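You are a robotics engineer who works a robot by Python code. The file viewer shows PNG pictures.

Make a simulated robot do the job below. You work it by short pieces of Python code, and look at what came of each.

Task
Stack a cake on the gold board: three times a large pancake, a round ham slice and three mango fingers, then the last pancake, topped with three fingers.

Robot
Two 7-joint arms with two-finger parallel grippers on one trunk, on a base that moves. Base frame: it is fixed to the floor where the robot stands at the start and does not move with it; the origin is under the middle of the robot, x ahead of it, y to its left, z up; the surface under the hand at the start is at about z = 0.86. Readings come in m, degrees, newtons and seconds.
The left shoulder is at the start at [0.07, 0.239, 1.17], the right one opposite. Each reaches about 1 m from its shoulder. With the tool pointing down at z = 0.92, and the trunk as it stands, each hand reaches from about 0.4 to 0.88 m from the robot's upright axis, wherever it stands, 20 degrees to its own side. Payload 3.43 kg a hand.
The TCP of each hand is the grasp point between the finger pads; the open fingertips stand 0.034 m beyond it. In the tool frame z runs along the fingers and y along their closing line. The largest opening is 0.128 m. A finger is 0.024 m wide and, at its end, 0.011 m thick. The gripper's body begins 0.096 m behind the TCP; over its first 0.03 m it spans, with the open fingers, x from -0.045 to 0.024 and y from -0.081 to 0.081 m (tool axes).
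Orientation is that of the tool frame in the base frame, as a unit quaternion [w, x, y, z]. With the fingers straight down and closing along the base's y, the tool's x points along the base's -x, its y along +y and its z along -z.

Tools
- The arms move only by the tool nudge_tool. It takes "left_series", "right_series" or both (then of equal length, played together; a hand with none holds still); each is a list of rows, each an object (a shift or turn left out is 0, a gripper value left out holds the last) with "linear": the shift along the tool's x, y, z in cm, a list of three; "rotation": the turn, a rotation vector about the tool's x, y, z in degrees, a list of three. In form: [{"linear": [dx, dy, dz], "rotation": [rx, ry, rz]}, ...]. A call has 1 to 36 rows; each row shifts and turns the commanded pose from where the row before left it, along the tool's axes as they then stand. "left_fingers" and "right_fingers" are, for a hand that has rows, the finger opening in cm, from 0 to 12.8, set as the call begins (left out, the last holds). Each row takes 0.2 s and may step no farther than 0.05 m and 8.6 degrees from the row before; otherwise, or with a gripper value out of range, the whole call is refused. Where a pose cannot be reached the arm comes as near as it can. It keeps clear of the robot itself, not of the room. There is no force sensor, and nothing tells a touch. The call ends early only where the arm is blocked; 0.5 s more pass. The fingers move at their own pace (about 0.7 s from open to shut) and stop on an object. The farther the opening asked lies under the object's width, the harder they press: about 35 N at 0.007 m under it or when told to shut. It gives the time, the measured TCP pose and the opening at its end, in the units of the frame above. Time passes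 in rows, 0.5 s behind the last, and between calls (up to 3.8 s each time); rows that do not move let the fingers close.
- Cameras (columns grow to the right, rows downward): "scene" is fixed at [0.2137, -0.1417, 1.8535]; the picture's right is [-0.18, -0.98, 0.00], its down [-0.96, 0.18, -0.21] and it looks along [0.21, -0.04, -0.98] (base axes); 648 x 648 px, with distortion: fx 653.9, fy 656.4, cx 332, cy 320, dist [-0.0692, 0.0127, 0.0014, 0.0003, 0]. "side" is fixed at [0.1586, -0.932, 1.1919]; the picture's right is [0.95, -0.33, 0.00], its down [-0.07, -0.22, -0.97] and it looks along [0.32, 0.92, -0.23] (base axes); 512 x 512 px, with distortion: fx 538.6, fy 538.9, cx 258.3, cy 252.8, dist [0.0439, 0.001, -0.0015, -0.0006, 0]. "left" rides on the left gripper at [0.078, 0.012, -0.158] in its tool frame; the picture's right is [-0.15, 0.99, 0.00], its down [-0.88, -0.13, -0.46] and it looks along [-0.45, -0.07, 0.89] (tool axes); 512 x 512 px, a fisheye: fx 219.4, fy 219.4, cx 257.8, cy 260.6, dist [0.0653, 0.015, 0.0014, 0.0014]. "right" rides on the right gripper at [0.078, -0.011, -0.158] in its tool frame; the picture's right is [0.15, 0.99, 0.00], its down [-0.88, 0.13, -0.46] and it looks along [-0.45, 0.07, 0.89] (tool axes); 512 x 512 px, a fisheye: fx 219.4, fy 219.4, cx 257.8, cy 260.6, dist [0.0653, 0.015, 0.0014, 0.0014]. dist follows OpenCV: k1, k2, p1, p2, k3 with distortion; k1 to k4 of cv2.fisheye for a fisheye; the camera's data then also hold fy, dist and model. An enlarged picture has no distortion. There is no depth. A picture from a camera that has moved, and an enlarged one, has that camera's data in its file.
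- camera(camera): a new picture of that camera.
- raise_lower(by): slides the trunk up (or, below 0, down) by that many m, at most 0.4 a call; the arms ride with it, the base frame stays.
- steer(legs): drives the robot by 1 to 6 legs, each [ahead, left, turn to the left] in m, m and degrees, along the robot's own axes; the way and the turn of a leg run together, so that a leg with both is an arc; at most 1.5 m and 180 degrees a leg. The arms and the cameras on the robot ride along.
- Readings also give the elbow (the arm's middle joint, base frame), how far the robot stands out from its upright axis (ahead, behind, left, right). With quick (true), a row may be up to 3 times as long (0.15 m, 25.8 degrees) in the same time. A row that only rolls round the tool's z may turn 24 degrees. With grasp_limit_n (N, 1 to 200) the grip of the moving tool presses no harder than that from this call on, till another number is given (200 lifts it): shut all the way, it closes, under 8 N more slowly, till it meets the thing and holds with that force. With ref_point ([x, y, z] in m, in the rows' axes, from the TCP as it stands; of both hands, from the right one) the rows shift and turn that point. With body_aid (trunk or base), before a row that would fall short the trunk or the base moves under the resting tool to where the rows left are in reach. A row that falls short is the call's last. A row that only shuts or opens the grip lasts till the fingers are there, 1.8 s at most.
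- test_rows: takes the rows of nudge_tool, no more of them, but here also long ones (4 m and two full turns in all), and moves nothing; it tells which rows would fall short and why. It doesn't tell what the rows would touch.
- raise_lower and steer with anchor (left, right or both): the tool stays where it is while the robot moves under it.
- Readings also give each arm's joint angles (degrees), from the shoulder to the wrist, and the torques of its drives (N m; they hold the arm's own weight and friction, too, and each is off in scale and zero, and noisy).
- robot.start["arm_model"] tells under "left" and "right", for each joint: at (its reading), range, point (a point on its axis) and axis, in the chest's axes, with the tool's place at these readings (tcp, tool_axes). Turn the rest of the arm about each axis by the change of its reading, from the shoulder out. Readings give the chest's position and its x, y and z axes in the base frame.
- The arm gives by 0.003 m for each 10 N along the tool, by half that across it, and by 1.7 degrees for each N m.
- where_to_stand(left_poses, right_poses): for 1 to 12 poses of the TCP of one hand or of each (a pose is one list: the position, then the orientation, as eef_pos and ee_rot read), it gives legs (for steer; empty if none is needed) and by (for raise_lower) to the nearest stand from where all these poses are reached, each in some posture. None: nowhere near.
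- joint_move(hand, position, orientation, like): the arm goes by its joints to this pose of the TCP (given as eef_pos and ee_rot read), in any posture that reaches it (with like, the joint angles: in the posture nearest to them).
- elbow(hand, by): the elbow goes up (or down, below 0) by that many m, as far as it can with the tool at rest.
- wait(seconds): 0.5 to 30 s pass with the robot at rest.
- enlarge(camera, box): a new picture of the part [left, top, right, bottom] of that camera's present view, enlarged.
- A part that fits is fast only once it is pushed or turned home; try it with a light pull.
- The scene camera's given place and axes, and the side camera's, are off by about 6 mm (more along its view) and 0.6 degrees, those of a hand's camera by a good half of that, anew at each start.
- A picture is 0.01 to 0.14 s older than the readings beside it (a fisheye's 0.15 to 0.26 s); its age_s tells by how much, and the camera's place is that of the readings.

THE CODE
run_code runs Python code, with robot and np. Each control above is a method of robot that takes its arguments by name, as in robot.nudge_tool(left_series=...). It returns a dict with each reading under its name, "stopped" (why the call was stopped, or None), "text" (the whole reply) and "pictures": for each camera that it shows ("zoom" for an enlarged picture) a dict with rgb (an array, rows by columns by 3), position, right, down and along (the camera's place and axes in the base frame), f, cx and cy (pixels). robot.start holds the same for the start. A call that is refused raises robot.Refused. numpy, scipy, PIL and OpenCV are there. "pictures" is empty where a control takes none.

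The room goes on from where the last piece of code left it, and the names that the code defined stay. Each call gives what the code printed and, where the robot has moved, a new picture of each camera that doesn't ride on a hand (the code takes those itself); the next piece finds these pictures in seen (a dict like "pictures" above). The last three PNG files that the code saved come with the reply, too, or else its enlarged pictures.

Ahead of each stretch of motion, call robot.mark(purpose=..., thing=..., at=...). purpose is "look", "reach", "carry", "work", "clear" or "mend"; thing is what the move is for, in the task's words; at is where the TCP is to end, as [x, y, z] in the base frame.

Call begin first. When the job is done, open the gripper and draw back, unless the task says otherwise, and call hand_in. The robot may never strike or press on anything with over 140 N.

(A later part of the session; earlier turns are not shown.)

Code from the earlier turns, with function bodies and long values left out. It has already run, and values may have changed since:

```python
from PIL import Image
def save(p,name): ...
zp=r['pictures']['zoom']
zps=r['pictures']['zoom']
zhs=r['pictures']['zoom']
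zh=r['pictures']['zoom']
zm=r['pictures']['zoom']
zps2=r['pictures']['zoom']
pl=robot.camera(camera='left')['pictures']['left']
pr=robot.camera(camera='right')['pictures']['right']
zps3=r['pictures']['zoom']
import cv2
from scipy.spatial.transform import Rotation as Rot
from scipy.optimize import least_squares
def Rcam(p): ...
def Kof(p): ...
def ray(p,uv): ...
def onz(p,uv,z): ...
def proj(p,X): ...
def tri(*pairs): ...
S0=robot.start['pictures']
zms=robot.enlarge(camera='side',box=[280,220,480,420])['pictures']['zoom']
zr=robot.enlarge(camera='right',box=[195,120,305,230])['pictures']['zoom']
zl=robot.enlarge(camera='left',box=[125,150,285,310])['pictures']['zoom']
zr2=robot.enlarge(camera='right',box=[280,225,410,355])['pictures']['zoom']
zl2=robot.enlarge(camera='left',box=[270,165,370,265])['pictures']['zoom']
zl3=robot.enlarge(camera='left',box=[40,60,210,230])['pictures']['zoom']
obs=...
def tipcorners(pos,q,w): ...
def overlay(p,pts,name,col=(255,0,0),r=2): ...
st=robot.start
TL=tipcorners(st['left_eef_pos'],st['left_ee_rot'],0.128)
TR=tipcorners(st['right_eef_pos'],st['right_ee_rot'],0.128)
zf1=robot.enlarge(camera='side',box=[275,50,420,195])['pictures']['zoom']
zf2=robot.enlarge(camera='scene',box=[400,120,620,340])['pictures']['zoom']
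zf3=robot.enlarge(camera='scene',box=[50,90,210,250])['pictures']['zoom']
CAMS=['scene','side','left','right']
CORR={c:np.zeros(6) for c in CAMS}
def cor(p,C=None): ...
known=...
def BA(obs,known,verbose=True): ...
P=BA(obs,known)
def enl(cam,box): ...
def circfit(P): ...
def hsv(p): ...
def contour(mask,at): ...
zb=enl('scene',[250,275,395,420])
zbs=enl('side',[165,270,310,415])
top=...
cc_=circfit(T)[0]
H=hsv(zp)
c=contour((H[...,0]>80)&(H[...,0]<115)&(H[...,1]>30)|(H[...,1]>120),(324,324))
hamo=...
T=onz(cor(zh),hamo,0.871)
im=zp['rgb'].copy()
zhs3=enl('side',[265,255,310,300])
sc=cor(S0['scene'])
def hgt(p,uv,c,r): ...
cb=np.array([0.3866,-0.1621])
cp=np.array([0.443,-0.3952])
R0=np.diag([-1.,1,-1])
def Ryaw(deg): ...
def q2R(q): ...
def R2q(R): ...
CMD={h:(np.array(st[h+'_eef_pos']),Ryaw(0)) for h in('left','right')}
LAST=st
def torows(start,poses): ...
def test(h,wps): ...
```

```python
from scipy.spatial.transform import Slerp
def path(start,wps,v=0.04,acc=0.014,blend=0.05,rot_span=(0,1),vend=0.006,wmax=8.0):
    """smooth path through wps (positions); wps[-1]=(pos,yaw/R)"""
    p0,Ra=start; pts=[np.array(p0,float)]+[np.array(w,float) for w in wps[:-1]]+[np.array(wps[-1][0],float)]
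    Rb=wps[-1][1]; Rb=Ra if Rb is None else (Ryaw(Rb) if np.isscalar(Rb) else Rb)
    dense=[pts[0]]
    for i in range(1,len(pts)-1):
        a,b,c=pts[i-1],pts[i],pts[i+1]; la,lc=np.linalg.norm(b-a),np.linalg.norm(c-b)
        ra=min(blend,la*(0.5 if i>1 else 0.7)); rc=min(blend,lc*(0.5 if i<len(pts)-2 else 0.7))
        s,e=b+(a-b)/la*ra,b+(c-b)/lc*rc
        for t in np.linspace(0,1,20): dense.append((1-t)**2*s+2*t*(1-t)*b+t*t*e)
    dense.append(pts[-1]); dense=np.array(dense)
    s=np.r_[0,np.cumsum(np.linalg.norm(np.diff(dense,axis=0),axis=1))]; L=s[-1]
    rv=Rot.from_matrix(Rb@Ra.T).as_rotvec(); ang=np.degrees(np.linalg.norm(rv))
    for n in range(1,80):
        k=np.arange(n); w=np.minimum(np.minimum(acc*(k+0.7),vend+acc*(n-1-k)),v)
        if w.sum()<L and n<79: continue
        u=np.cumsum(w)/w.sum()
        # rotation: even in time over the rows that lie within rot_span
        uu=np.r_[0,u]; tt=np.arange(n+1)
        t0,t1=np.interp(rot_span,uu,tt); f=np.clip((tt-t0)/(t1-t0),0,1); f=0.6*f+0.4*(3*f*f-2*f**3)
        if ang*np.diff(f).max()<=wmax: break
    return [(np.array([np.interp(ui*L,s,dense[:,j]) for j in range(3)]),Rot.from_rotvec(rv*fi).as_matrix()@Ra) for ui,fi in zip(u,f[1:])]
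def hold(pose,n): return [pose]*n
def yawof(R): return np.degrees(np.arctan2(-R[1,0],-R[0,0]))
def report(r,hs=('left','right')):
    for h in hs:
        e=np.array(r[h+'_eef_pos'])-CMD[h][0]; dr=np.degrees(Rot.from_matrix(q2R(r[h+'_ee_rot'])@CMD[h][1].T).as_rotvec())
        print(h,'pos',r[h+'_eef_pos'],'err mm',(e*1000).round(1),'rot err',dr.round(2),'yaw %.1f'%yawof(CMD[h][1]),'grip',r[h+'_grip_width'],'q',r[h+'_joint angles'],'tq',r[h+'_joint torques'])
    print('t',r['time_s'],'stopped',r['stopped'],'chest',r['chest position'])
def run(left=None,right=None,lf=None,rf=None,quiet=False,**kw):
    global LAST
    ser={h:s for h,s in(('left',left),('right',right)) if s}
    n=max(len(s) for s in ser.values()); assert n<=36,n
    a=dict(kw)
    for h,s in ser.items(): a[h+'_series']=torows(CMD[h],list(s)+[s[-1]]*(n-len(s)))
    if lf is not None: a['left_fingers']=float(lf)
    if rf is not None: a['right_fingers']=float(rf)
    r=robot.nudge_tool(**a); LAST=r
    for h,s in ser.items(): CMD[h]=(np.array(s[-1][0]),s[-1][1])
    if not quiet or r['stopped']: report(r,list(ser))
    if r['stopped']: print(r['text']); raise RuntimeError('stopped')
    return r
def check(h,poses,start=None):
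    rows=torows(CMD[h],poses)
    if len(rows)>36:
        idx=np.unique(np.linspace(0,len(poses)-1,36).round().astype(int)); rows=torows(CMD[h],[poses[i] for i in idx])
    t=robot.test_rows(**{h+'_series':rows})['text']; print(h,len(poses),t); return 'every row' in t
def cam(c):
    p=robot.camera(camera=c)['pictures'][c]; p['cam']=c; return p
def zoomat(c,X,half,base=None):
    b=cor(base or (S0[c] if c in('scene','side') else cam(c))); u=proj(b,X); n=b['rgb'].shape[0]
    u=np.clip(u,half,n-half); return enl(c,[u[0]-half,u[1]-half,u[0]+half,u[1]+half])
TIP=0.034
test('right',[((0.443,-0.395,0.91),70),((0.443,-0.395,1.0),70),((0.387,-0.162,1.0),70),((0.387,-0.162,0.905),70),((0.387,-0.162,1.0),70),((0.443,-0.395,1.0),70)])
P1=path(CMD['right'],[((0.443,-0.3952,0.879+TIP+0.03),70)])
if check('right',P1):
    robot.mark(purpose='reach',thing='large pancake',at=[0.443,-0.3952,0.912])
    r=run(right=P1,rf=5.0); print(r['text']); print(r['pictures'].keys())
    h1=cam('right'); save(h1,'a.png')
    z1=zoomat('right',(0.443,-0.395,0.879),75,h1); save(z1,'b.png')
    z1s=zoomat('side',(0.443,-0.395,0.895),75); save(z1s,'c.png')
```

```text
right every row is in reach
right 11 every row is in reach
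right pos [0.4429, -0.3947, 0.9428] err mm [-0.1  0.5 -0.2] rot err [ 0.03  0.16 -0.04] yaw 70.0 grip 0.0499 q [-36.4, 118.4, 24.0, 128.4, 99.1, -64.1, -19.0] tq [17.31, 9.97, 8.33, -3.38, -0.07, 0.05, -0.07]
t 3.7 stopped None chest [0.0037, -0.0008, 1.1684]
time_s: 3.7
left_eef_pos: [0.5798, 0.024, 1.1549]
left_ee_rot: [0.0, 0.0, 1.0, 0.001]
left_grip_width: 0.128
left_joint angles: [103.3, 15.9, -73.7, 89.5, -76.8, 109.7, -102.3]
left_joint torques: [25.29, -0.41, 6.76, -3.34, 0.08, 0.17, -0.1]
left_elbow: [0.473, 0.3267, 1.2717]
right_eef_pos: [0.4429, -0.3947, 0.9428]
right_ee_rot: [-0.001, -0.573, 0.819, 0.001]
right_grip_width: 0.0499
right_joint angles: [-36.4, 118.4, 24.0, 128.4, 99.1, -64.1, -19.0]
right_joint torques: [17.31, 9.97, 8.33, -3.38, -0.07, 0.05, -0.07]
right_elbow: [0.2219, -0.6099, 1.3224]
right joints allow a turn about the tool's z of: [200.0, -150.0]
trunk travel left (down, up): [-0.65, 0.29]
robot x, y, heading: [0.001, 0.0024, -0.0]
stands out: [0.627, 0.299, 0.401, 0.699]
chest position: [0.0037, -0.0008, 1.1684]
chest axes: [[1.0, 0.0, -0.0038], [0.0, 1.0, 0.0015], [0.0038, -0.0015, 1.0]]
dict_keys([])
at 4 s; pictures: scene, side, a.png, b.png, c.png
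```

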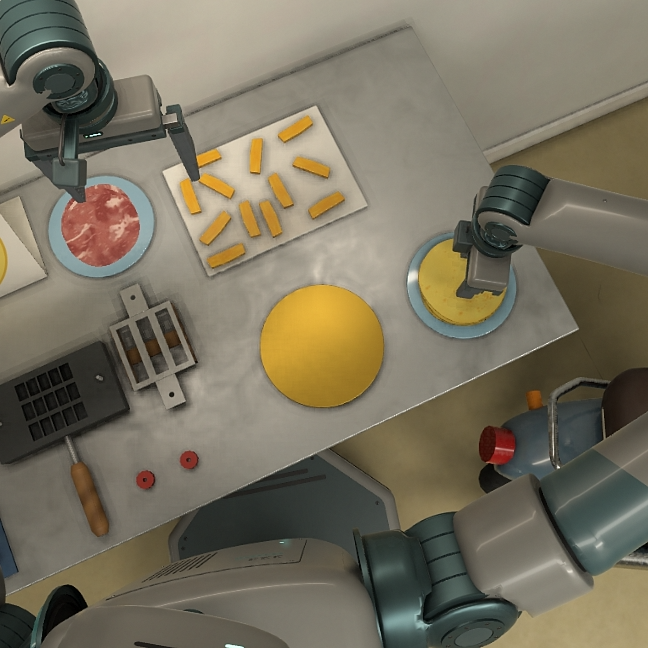

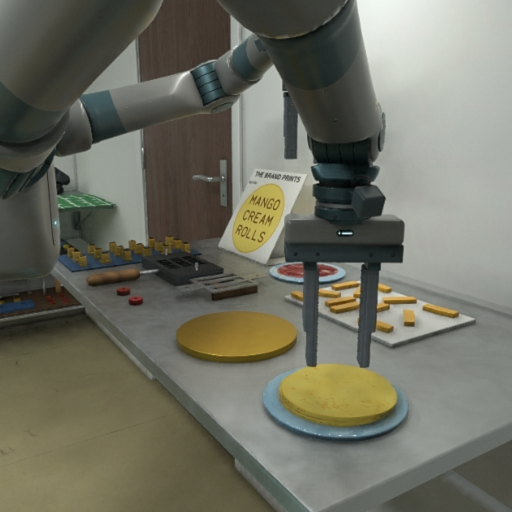

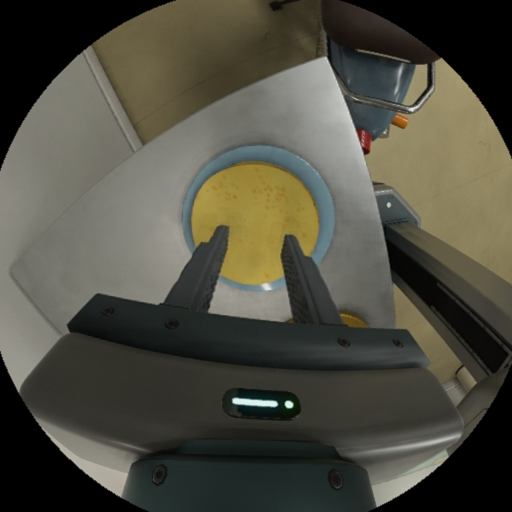

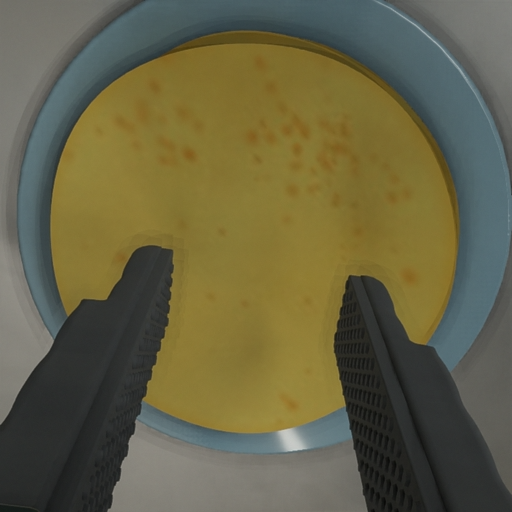

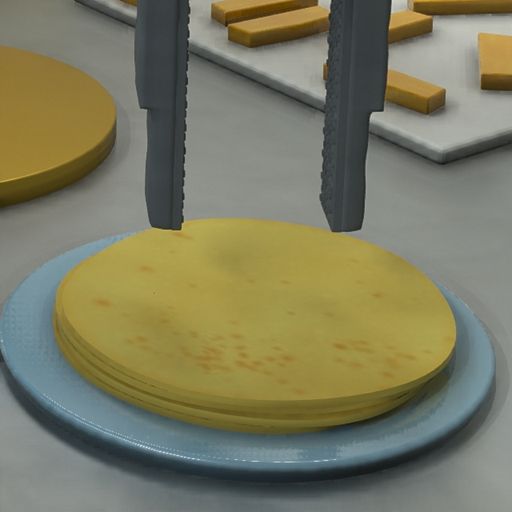

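```python
T1=tipcorners(r['right_eef_pos'],r['right_ee_rot'],r['right_grip_width'])
for k in('s1','s2','s3','s4','s5'): print(k,proj(cor(z1),P[k]),proj(cor(z1s),P[k]))
for k,v in T1.items(): print(k,proj(cor(z1),v),proj(cor(z1s),v))
obs['s1'].append((z1,(409,276)));obs['s3'].append((z1,(289,402)));obs['s5'].append((z1,(189,155)));obs['s4'].append((z1,(121,258)))
known+=[(z1,T1[(-1,1,0)],(173,249)),(z1,T1[(1,1,0)],(348,276)),(z1s,T1[(1,1,0)],(181,230)),(z1s,T1[(-1,1,0)],(333,232))]
P=BA(obs,known)
for k,v in P.items(): print(k,v)
```

```text
s1 [414.2281 284.9783] [104.127  301.9578]
s2 [350.1878 347.2195] [146.4729 268.7714]
s3 [293.6671 409.3772] [182.2143 235.7567]
s4 [126.3137 264.2655] [377.5    295.4342]
s5 [195.3568 162.3141] [340.0019 346.7199]
(1, 1, 0) [348.0775 277.6525] [188.4914 236.4105]
(1, 1, 1) [384.8112 282.9262] [156.4372 236.2327]
(1, -1, 0) [332.2114 350.5795] [182.5352 206.7783]
(1, -1, 1) [367.1503 355.3398] [151.6213 206.6167]
(-1, 1, 0) [178.0689 253.2448] [334.177  237.2182]
(-1, 1, 1) [139.831  247.7551] [366.3532 237.3966]
(-1, -1, 0) [170.6733 328.5708] [323.0288 207.5128]
(-1, -1, 1) [134.3778 323.6258] [354.0561 207.675 ]
A scene [-0.6  0.5]; A side [ 0.3 -0.4]; A left [-0.2 -0.5]; A right [-0.8  0.4]; B scene [0.5 0.1]; B side [-0.3  0.7]; B left [-0.1 -0.7]; B right [1.1 3.1]; B left [-0.6  4.3]; C scene [ 0.4 -2. ]; C side [-0.8  0.4]; C right [ 0.4 -0.4]; D scene [ 0. -0.]; D side [-0.2  0.1]; D left [-0.   0.2]; s1 scene [0.3 0.1]; s1 right [-0.2 -0.7]; s1 side [0.8 0.5]; s1 right [-0.1  1.7]; s2 scene [-0.3  0.2]; s2 right [ 0.1 -0.8]; s2 side [ 1.3 -0.1]; s3 scene [-0.4 -0.5]; s3 right [-0.9 -0.6]; s3 side [-0.2  0.3]; s3 right [0.  0.7]; s4 scene [-0.1 -0.4]; s4 right [ 0.5 -0.6]; s4 side [ 0.5 -0.2]; s4 right [ 0.2 -0.3]; s5 scene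 [ 0. -0.]; s5 right [-0.5  0.9]; s5 side [-0.3  0.1]; s5 right [0.5 0.2]; tc scene [-0.2  0.6]; tc left [-0.3  1.1]; tc right [-0.1  0.4]; ham1 scene [ 0.3 -0.2]; ham1 left [ 0.3 -0.2]; ham2 scene [ 0.4 -0.4]; ham2 left [ 0.4 -0.4]; ham3 scene [0.1 0. ]; ham3 left [0.1 0. ]; sign scene [-0.1  1.3]; sign left [-0.3  1.5]; sign side [-0.3 -0.3]; K side [ 1.2 -1.6]; K side [-1.6 -1.5]; K side [-7.5  0.3]; K side [ 0.3 -0.1]; K side [2.3 0. ]; K side [-0.8  0. ]; K scene [ 1.7 -1. ]; K scene [-0.3  0.9]; K scene [-2.1  0.4]; K scene [ 0.6 -0.8]; K scene [-1.   1.2]; K right [ 0.3 -2.6]; K right [-1.4 -0.8]; K left [-1.3 -5. ]; K left [-0.4  7.4]; K left [ 0.4 -4.5]; K left [ 1.9 -0.1]; K right [4.  1.2]; K right [-0.8 -0.9]; K side [3.4 0.3]; K side [-3.9 -0.2]; 
scene [-0.6368  3.1307  4.3141] [-0.325  -0.3269 -0.6862]
side [0.9207 4.4067 0.1351] [ 0.0242  0.1713 -0.042 ]
left [ 1.4554 -1.9326  1.9593] [0.1793 0.2308 0.0423]
right [3.4963 0.2244 4.2446] [-0.4516  0.3064  0.1992]
A [ 0.5287 -0.0093  0.8653]
B [ 0.5966 -0.278   0.865 ]
C [ 0.7885 -0.2299  0.865 ]
D [0.7193 0.0379 0.8657]
s1 [ 0.393  -0.3803  0.877 ]
s2 [ 0.4178 -0.361   0.8769]
s3 [ 0.4422 -0.3394  0.8764]
s4 [ 0.4875 -0.4066  0.8767]
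s5 [ 0.4566 -0.4347  0.8765]
tc [ 0.337  -0.5614  0.859 ]
ham1 [0.6328 0.1174 0.8743]
ham2 [0.6412 0.1081 0.871 ]
ham3 [0.6291 0.2065 0.8674]
sign [0.5813 0.2439 0.861 ]
at 4 s; pictures: none, as the robot has not moved
```

```python
pc=np.array([0.4442,-0.396])
robot.mark(purpose='reach',thing='large pancake',at=[pc[0],pc[1],0.9105])
r=run(right=path(CMD['right'],[((pc[0],pc[1],0.9105),70)],v=0.012,acc=0.007,vend=0.002))
h2=cam('right'); z2=zoomat('right',(pc[0],pc[1],0.879),75,h2); save(z2,'a.png')
z2s=zoomat('side',(pc[0],pc[1],0.88),45); save(z2s,'b.png')
```

```text
right pos [0.4448, -0.3959, 0.9121] err mm [0.6 0.1 1.6] rot err [ 0.03  0.16 -0.04] yaw 70.0 grip 0.0499 q [-41.0, 119.1, 23.2, 128.1, 95.0, -60.3, -17.3] tq [16.32, 8.96, 7.59, -2.07, -0.09, 0.26, -0.07]
t 5.1 stopped None chest [0.0035, -0.0007, 1.1685]
at 5 s; pictures: scene, side, a.png, b.png
```

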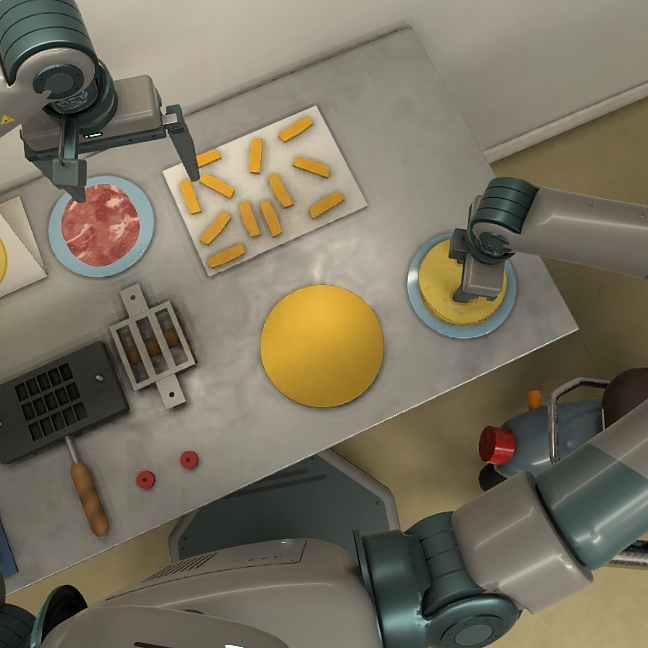

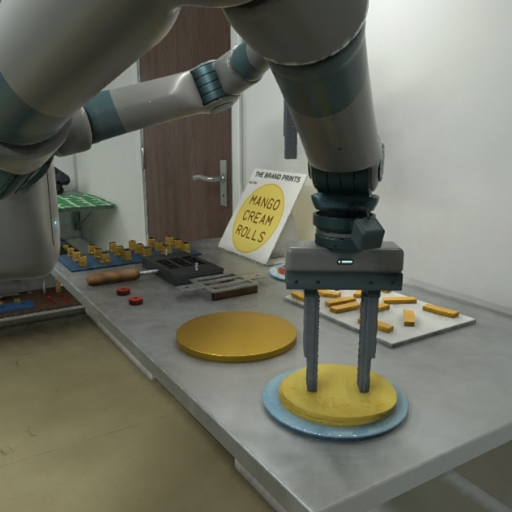

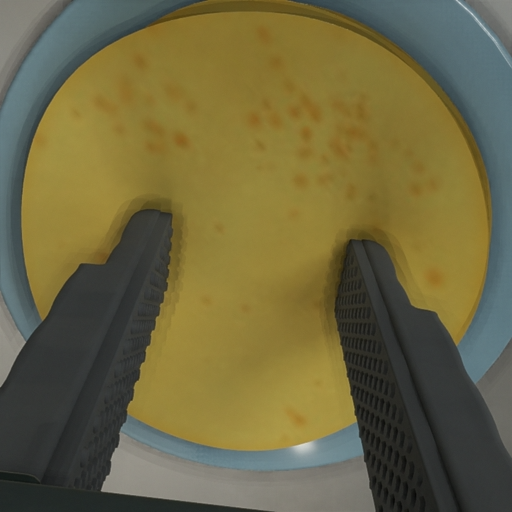

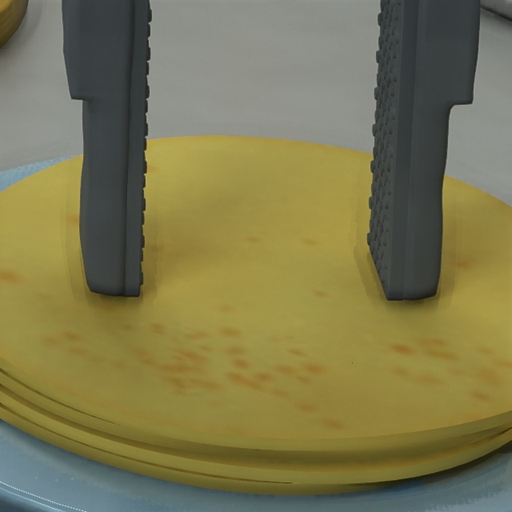

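```python
robot.mark(purpose='work',thing='large pancake',at=[pc[0],pc[1],0.9105])
r=run(right=hold(CMD['right'],2),rf=3.2,grasp_limit_n=15)
h2=cam('right'); z2=zoomat('right',(pc[0],pc[1],0.879),85,h2); save(z2,'a.png')
z2s=zoomat('side',(pc[0],pc[1],0.88),75); save(z2s,'b.png')
```

```text
right pos [0.4447, -0.3959, 0.912] err mm [0.5 0.1 1.5] rot err [ 0.09  0.07 -0.04] yaw 70.0 grip 0.0323 q [-40.8, 118.9, 23.1, 128.2, 94.9, -60.2, -17.3] tq [16.65, 8.83, 6.99, -2.56, -0.12, -0.01, -0.1]
t 7.2 stopped None chest [0.0036, -0.0006, 1.1684]
at 7 s; pictures: scene, side, a.png, b.png
```

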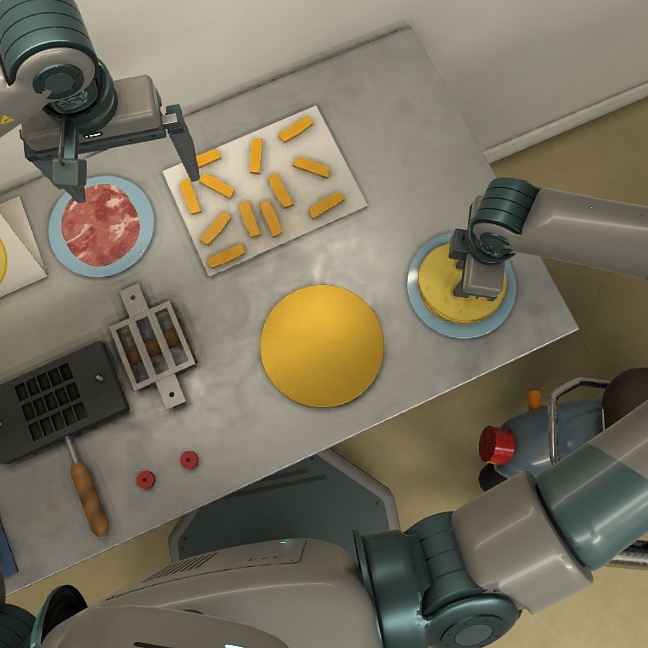

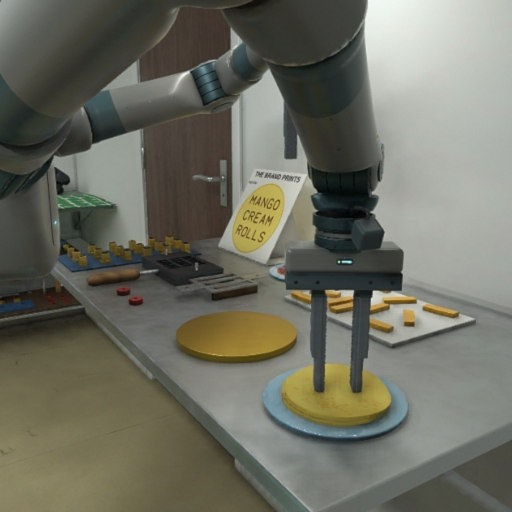

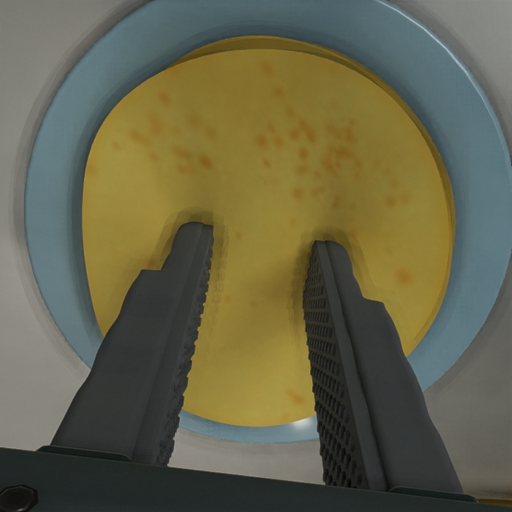

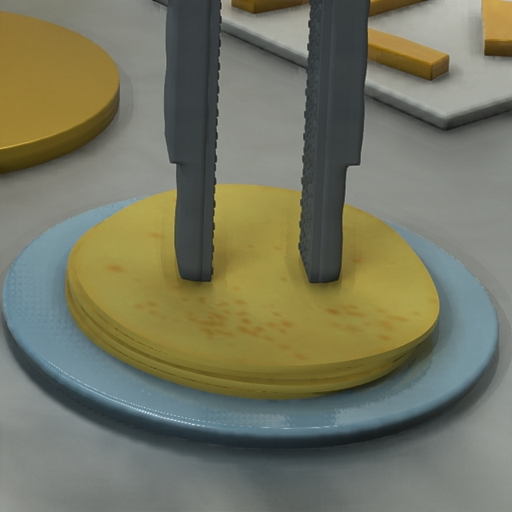

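```python
a=enl('side',[260,355,345,440]); save(a,'a.png')
b=enl('side',[330,355,415,440]); save(b,'b.png')
c=enl('scene',[395,215,535,355]); save(c,'c.png')
```

```text
at 7 s; pictures: a.png, b.png, c.png
```

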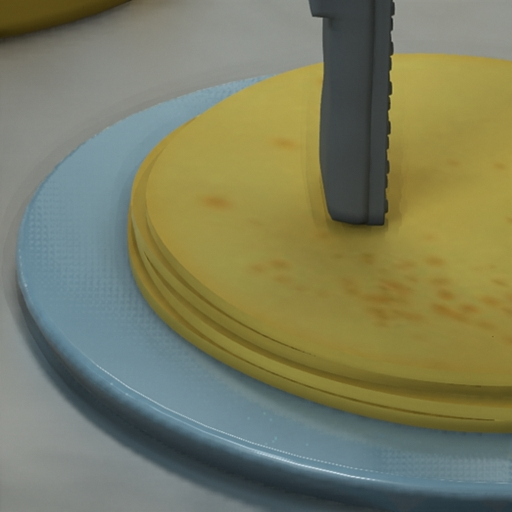

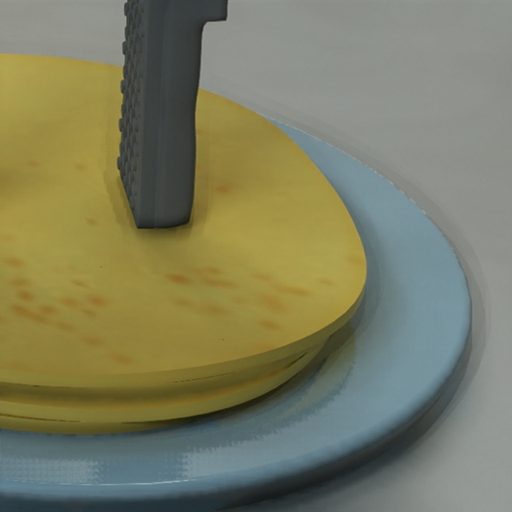

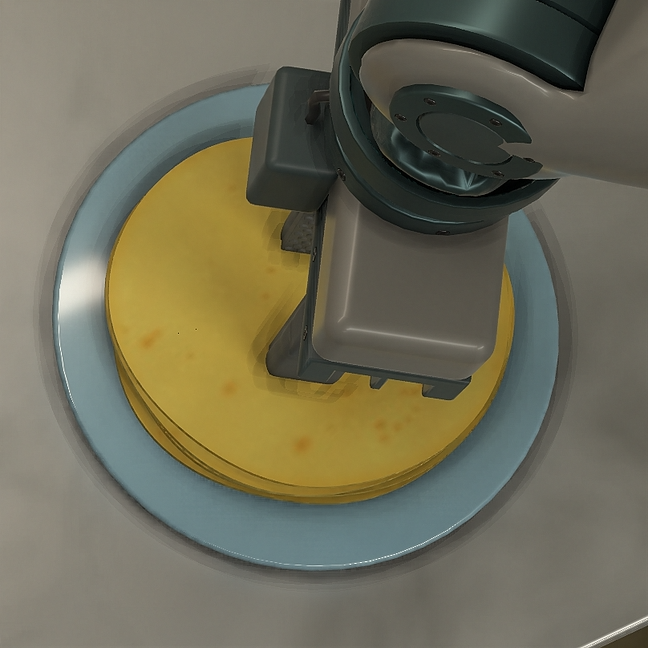

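```python
p,R=CMD['right']
r=run(right=[(p+[0,0,0.0002],R),(p+[0,0,0.0004],R)],rf=1.8)
h3=cam('right'); z3=zoomat('right',(pc[0],pc[1],0.879),85,h3); save(z3,'a.png')
z3s=zoomat('side',(pc[0],pc[1],0.88),75); save(z3s,'b.png')
```

```text
right pos [0.4446, -0.3956, 0.9124] err mm [0.4 0.4 1.5] rot err [ 0.28  0.2  -0.04] yaw 70.0 grip 0.0172 q [-40.8, 118.9, 23.1, 128.1, 95.2, -60.2, -17.5] tq [16.57, 9.89, 8.67, -2.5, -0.05, 0.1, -0.04]
t 9.2 stopped None chest [0.0038, -0.0008, 1.1684]
at 9 s; pictures: scene, side, a.png, b.png
```

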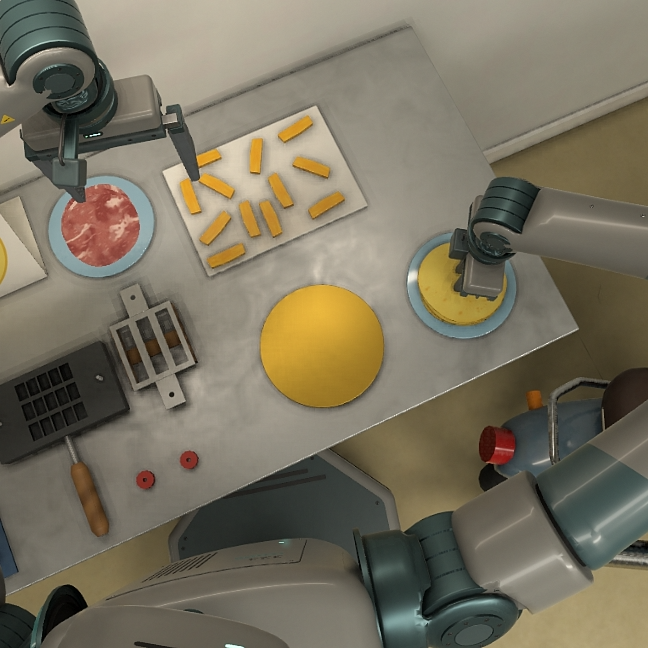

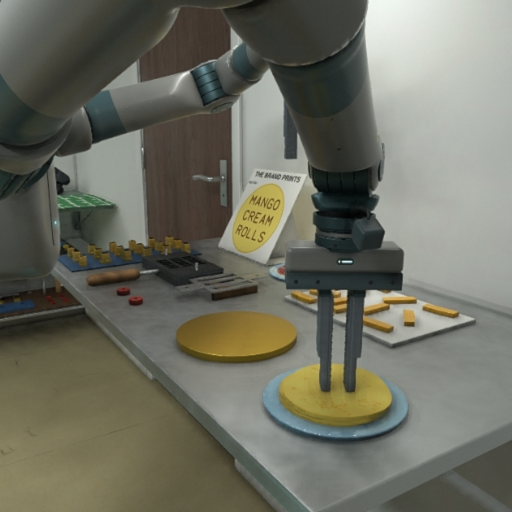

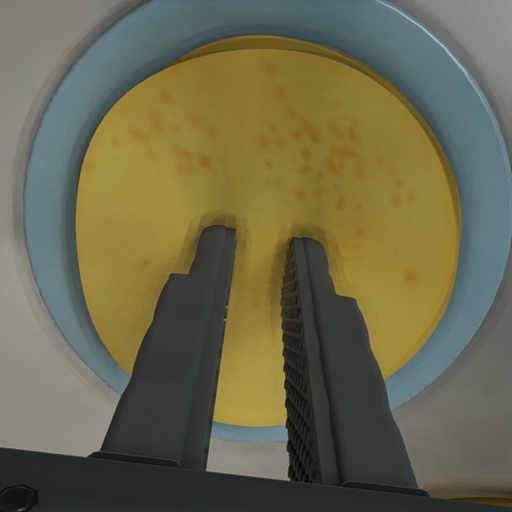

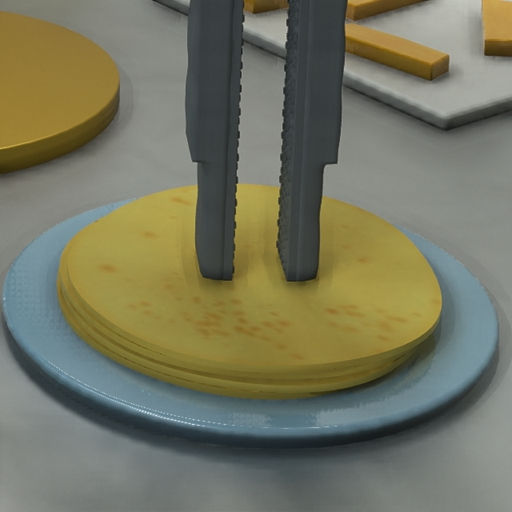

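```python
a=zoomat('side',(pc[0],pc[1],0.88),36); save(a,'a.png')
b=zoomat('right',(pc[0],pc[1],0.879),40,h3); save(b,'b.png')
hl=cam('left'); c=zoomat('left',(pc[0],pc[1],0.879),42,hl); save(c,'c.png')
```

```text
at 9 s; pictures: a.png, b.png, c.png
```

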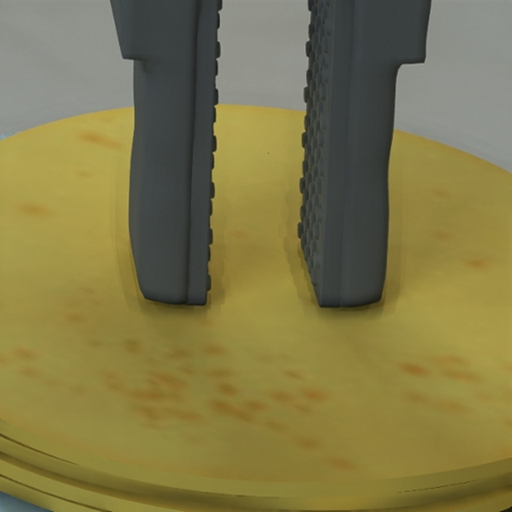

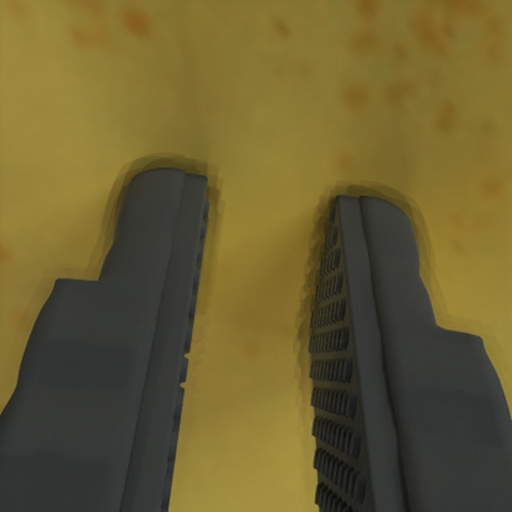

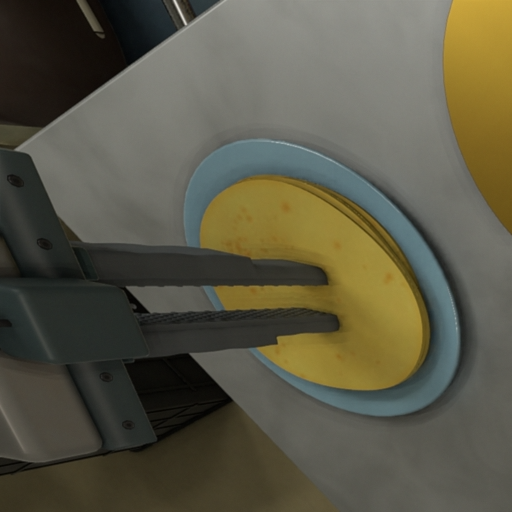

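```python
def U(az): return np.array([np.cos(np.radians(az)),np.sin(np.radians(az)),0.])
d=U(-20); rim=np.r_[pc,0]+0.0675*d
tgt=rim-0.022*d+[0,0,0.879+TIP+0.014]
robot.mark(purpose='mend',thing='large pancake',at=list(tgt))
p,R=CMD['right']
r=run(right=path(CMD['right'],[p+[0,0,0.016],(tgt,70)],v=0.02,acc=0.008,blend=0.01))
h3=cam('right'); z3=zoomat('right',(pc[0]+0.02,pc[1],0.879),85,h3); save(z3,'a.png')
z3s=enl('side',[255,330,415,490]); save(z3s,'b.png')
z3c=enl('scene',[395,215,535,355]); save(z3c,'c.png')
```

```text
right pos [0.4858, -0.411, 0.9288] err mm [-1.2  0.6  1.8] rot err [ 0.38  0.26 -0.04] yaw 70.0 grip 0.0171 q [-41.9, 121.3, 25.3, 120.0, 101.4, -61.1, -25.2] tq [18.46, 9.73, 9.19, -4.02, -0.14, 0.07, -0.12]
t 10.6 stopped None chest [0.0039, -0.0009, 1.1684]
at 11 s; pictures: scene, side, a.png, b.png, c.png
```

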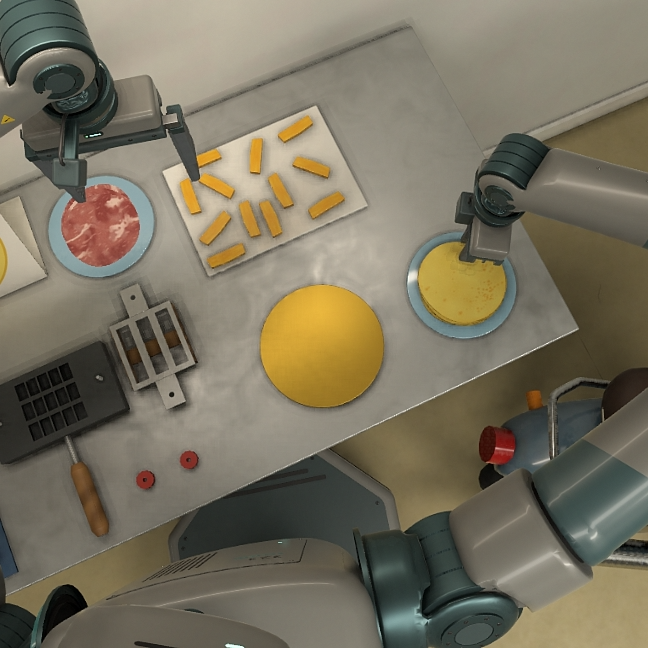

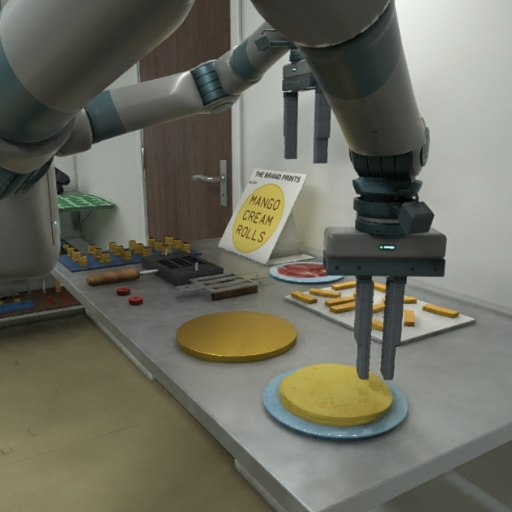

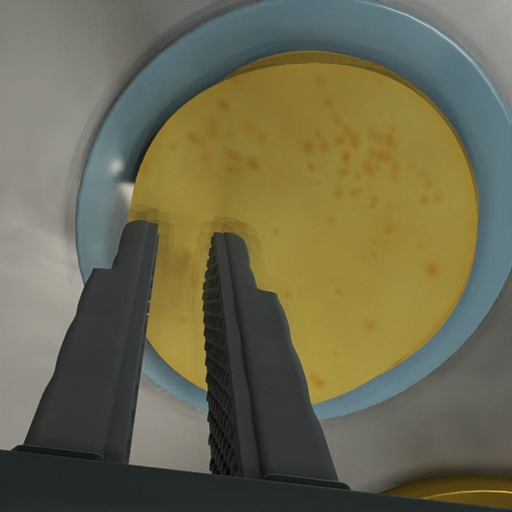

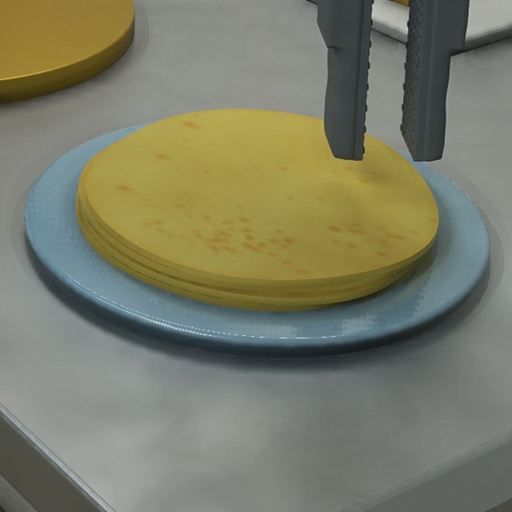

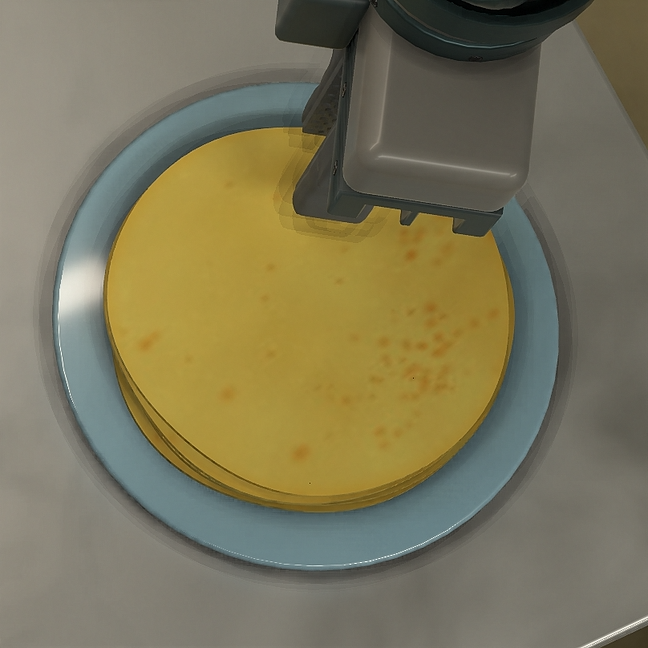

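```python
print(r['text'])
for i in range(3):
    x=robot.camera(camera='side'); print(x['text'][:200].replace('\n',' | '), x.get('right_joint torques'), x.get('right_eef_pos'))
a=enl('side',[330,355,415,440]); 
Image.fromarray(np.hstack([zps3['rgb'],a['rgb']])).save('a.png')
Image.fromarray(np.hstack([zp['rgb'],z3c['rgb']])).save('b.png')
df=np.abs(zps['rgb'].astype(int)-z3s['rgb'].astype(int)).sum(2); Image.fromarray(np.clip(df*3,0,255).astype(np.uint8)).save('c.png')
```

```text
time_s: 10.6
left_eef_pos: [0.5797, 0.0238, 1.155]
left_ee_rot: [0.0, 0.0, 1.0, 0.001]
left_grip_width: 0.128
left_joint angles: [103.3, 15.9, -73.7, 89.5, -76.8, 109.7, -102.3]
left_joint torques: [24.97, 0.08, 6.97, -2.83, 0.0, 0.07, 0.09]
left_elbow: [0.473, 0.3267, 1.2717]
right_eef_pos: [0.4858, -0.411, 0.9288]
right_ee_rot: [0.0, -0.573, 0.819, 0.004]
right_grip_width: 0.0171
right_joint angles: [-41.9, 121.3, 25.3, 120.0, 101.4, -61.1, -25.2]
right_joint torques: [18.46, 9.73, 9.19, -4.02, -0.14, 0.07, -0.12]
right_elbow: [0.2467, -0.5998, 1.3238]
right joints allow a turn about the tool's z of: [210.0, -140.0]
trunk travel left (down, up): [-0.65, 0.29]
robot x, y, heading: [0.001, 0.0024, -0.0]
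stands out: [0.627, 0.299, 0.401, 0.689]
chest position: [0.0039, -0.0009, 1.1684]
chest axes: [[1.0, -0.0001, -0.0039], [0.0001, 1.0, 0.0015], [0.0039, -0.0015, 1.0]]
taken None None
taken None None
taken None None
at 11 s; pictures: a.png, b.png, c.png
```

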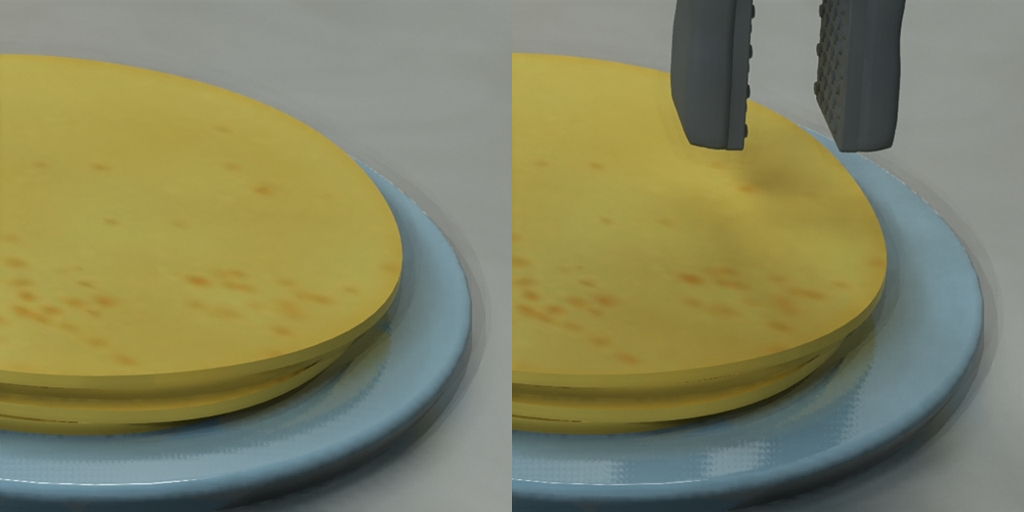

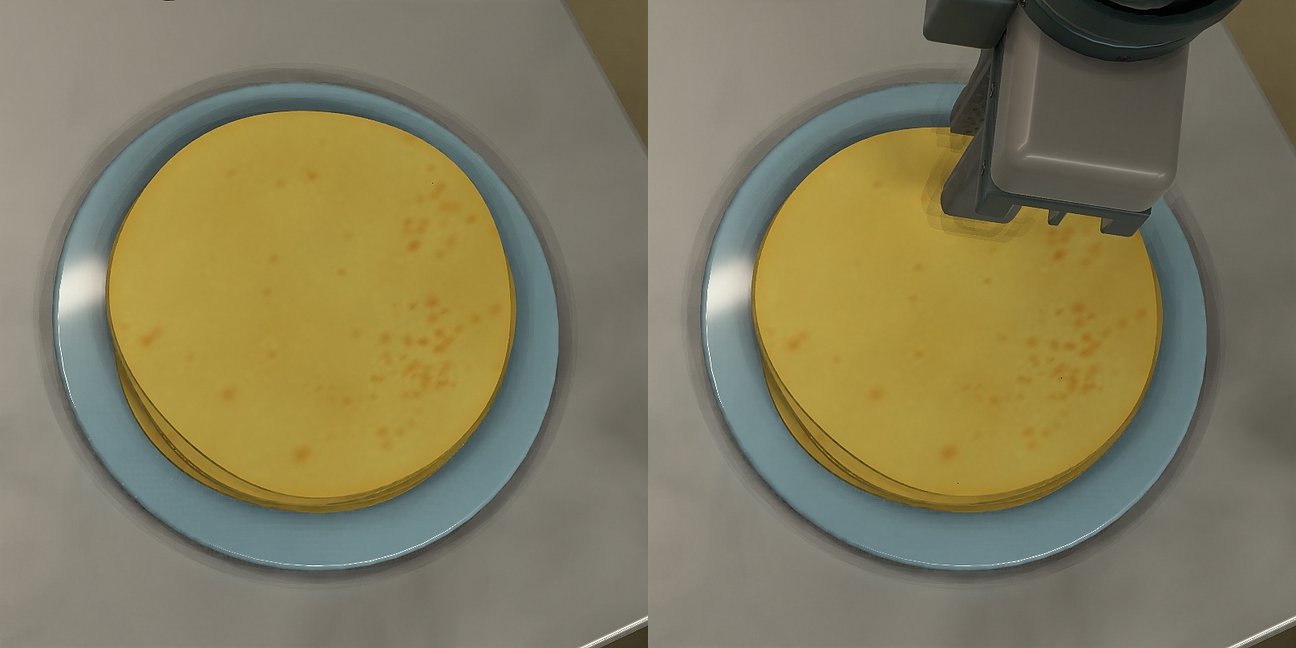

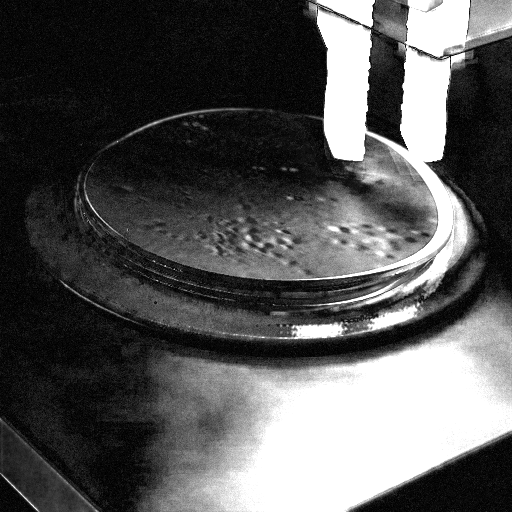

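```python
EZ=np.array([0,0,1.])
def Redge(az,tilt,s=-1):
    d=U(az);t=np.radians(tilt); z=-np.cos(t)*EZ-np.sin(t)*d; y=(-d*np.cos(t)+EZ*np.sin(t))*(-s)
    return np.c_[np.cross(y,z),y,z]
def epose(c,az,tilt,w,s=-1):
    R=Redge(az,tilt,s); return (np.array(c,float)-R@np.array([0,s*w/2,TIP]),R)
def corner(pose,w,s): return pose[0]+pose[1]@np.array([0,s*w/2,TIP])
# tool pose from the hand camera's data (finer than the quaternion)
LOG={'left':[(st['left_eef_pos'],st['left_ee_rot'],S0['left'])],'right':[(st['right_eef_pos'],st['right_ee_rot'],S0['right']),(r['right_eef_pos'],r['right_ee_rot'],h3)]}
for h in LOG:
    for pos,q,p in LOG[h]:
        R=q2R(q); print(h,R.T@(p['position']-np.array(pos)),(Rcam(p)@R).ravel())
rimpts=[(128,222),(134,188),(150,148),(175,112),(205,88),(146,345),(175,375)]
X=onz(cor(z3),rimpts,0.8785); v=X[:,:2]-pc; print(np.degrees(np.arctan2(v[:,1],v[:,0])),np.linalg.norm(v,axis=1))
X=onz(cor(z3c),[(285,128),(250,131),(200,146),(160,172)],0.8785); v=X[:,:2]-pc; print(np.degrees(np.arctan2(v[:,1],v[:,0])),np.linalg.norm(v,axis=1))
```

```text
left [ 0.0763  0.0118 -0.1597] [-0.1474  0.9891  0.0019 -0.8807 -0.1304 -0.4553 -0.4501 -0.0688  0.8903]
right [ 0.0765 -0.0121 -0.1582] [ 0.1473  0.9891  0.0003 -0.8802  0.1312 -0.4561 -0.4512  0.0669  0.8899]
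right [ 0.0759 -0.0116 -0.1586] [ 0.1459  0.9893 -0.0024 -0.8806  0.1288 -0.4561 -0.4509  0.0686  0.8899]
[-23.566  -34.8863 -47.9816 -60.3289 -70.7214  22.0095  37.1866] [0.0639 0.0651 0.0668 0.0684 0.0686 0.0692 0.07  ]
[-4.6915  6.4253 22.5551 36.9929] [0.061  0.0625 0.0651 0.0672]
at 11 s; pictures: none, as the robot has not moved
```

```python
def sync(r=None):
    r=r or LAST
    for h in('left','right'): CMD[h]=(np.array(r[h+'_eef_pos']),q2R(r[h+'_ee_rot']))
sync()
az=-20; d=U(az); W=0.05
c0=np.r_[pc,0.8758]+0.067*d
g=epose(c0,az,5,W)
robot.mark(purpose='reach',thing='large pancake',at=list(g[0]))
r=run(right=path(CMD['right'],[g[0]+[0,0,0.009],g],v=0.008,acc=0.004,vend=0.001,blend=0.006),rf=W*100)
def tips(r,h):
    ps=(np.array(r[h+'_eef_pos']),q2R(r[h+'_ee_rot'])); w=r[h+'_grip_width']; print('tips -y',corner(ps,w,-1),'+y',corner(ps,w,1))
tips(r,'right')
a=enl('side',[335,345,420,430]); save(a,'a.png')
h3=cam('right'); z3=zoomat('right',g[0]-[0,0,TIP],60,h3); save(z3,'b.png')
```

```text
right pos [0.4867, -0.4123, 0.9111] err mm [ 0.2 -0.9 -0.7] rot err [-0.12 -0.37  0.11] yaw 70.0 grip 0.0503 q [-46.0, 122.6, 26.2, 116.3, 105.5, -61.2, -29.2] tq [19.72, 7.89, 8.96, -3.86, -0.11, 0.02, -0.14]
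t 12.0 stopped None chest [0.0039, -0.0009, 1.1684]
tips -y [ 0.5077 -0.4199  0.8752] +y [ 0.4606 -0.4028  0.8792]
at 12 s; pictures: scene, side, a.png, b.png
```

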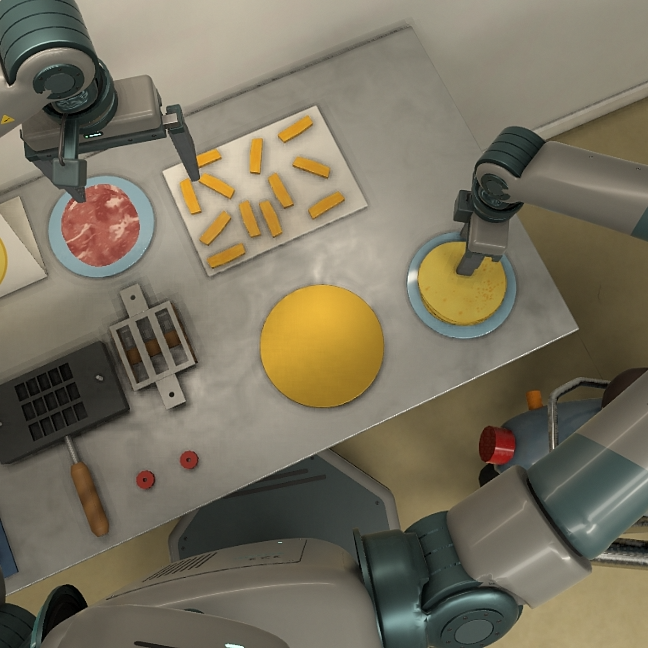

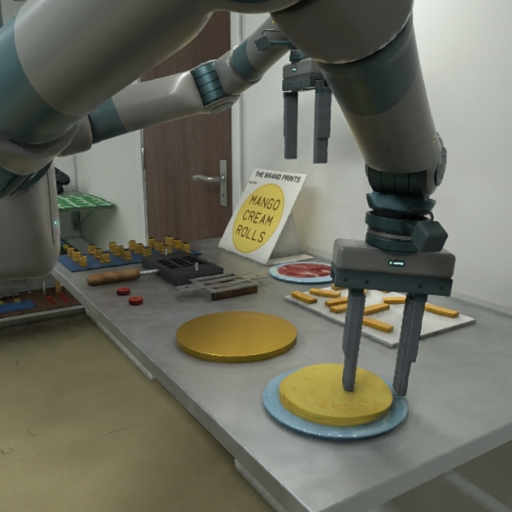

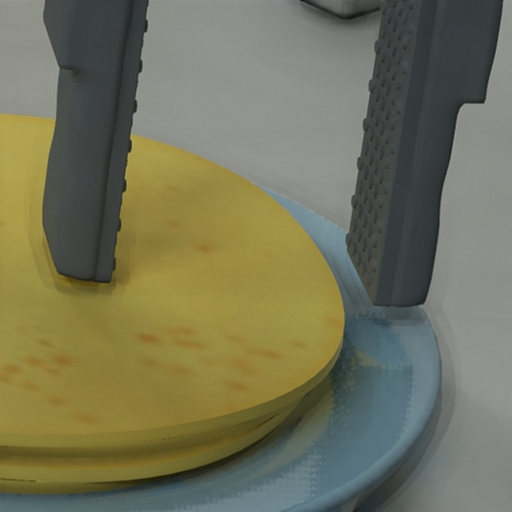

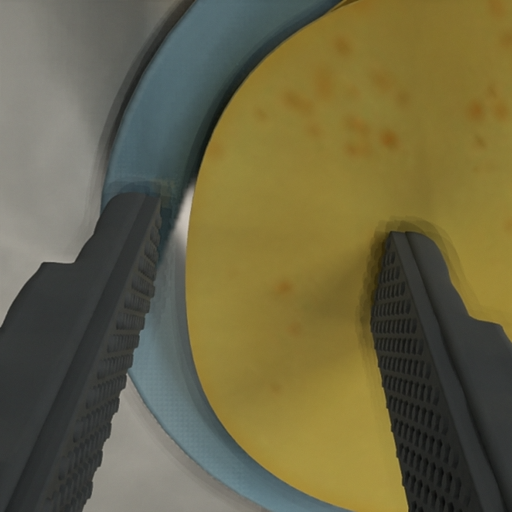

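```python
sync()
c1=np.r_[pc,0.8762]+0.052*d
g1=epose(c1,az,6,W)
robot.mark(purpose='work',thing='large pancake',at=list(g1[0]))
r=run(right=path(CMD['right'],[g1],v=0.005,acc=0.004,vend=0.001))
tips(r,'right')
def look_r(box=[325,340,415,430],half=70):
    a=enl('side',box); save(a,'a.png')
    hh=cam('right'); z=zoomat('right',corner((np.array(LAST['right_eef_pos']),q2R(LAST['right_ee_rot'])),0,1),half,hh); save(z,'b.png'); return a,z
a,z=look_r()
```

```text
right pos [0.4741, -0.4067, 0.9124] err mm [ 1.1 -0.2 -0.2] rot err [-0.08 -0.06  0.02] yaw 70.0 grip 0.0503 q [-45.2, 122.3, 25.8, 118.0, 106.2, -62.0, -28.4] tq [18.93, 8.87, 9.23, -3.75, -0.04, -0.05, -0.02]
t 13.3 stopped None chest [0.0039, -0.0008, 1.1684]
tips -y [ 0.4943 -0.4141  0.876 ] +y [ 0.4473 -0.397   0.8812]
at 13 s; pictures: scene, side, a.png, b.png
```

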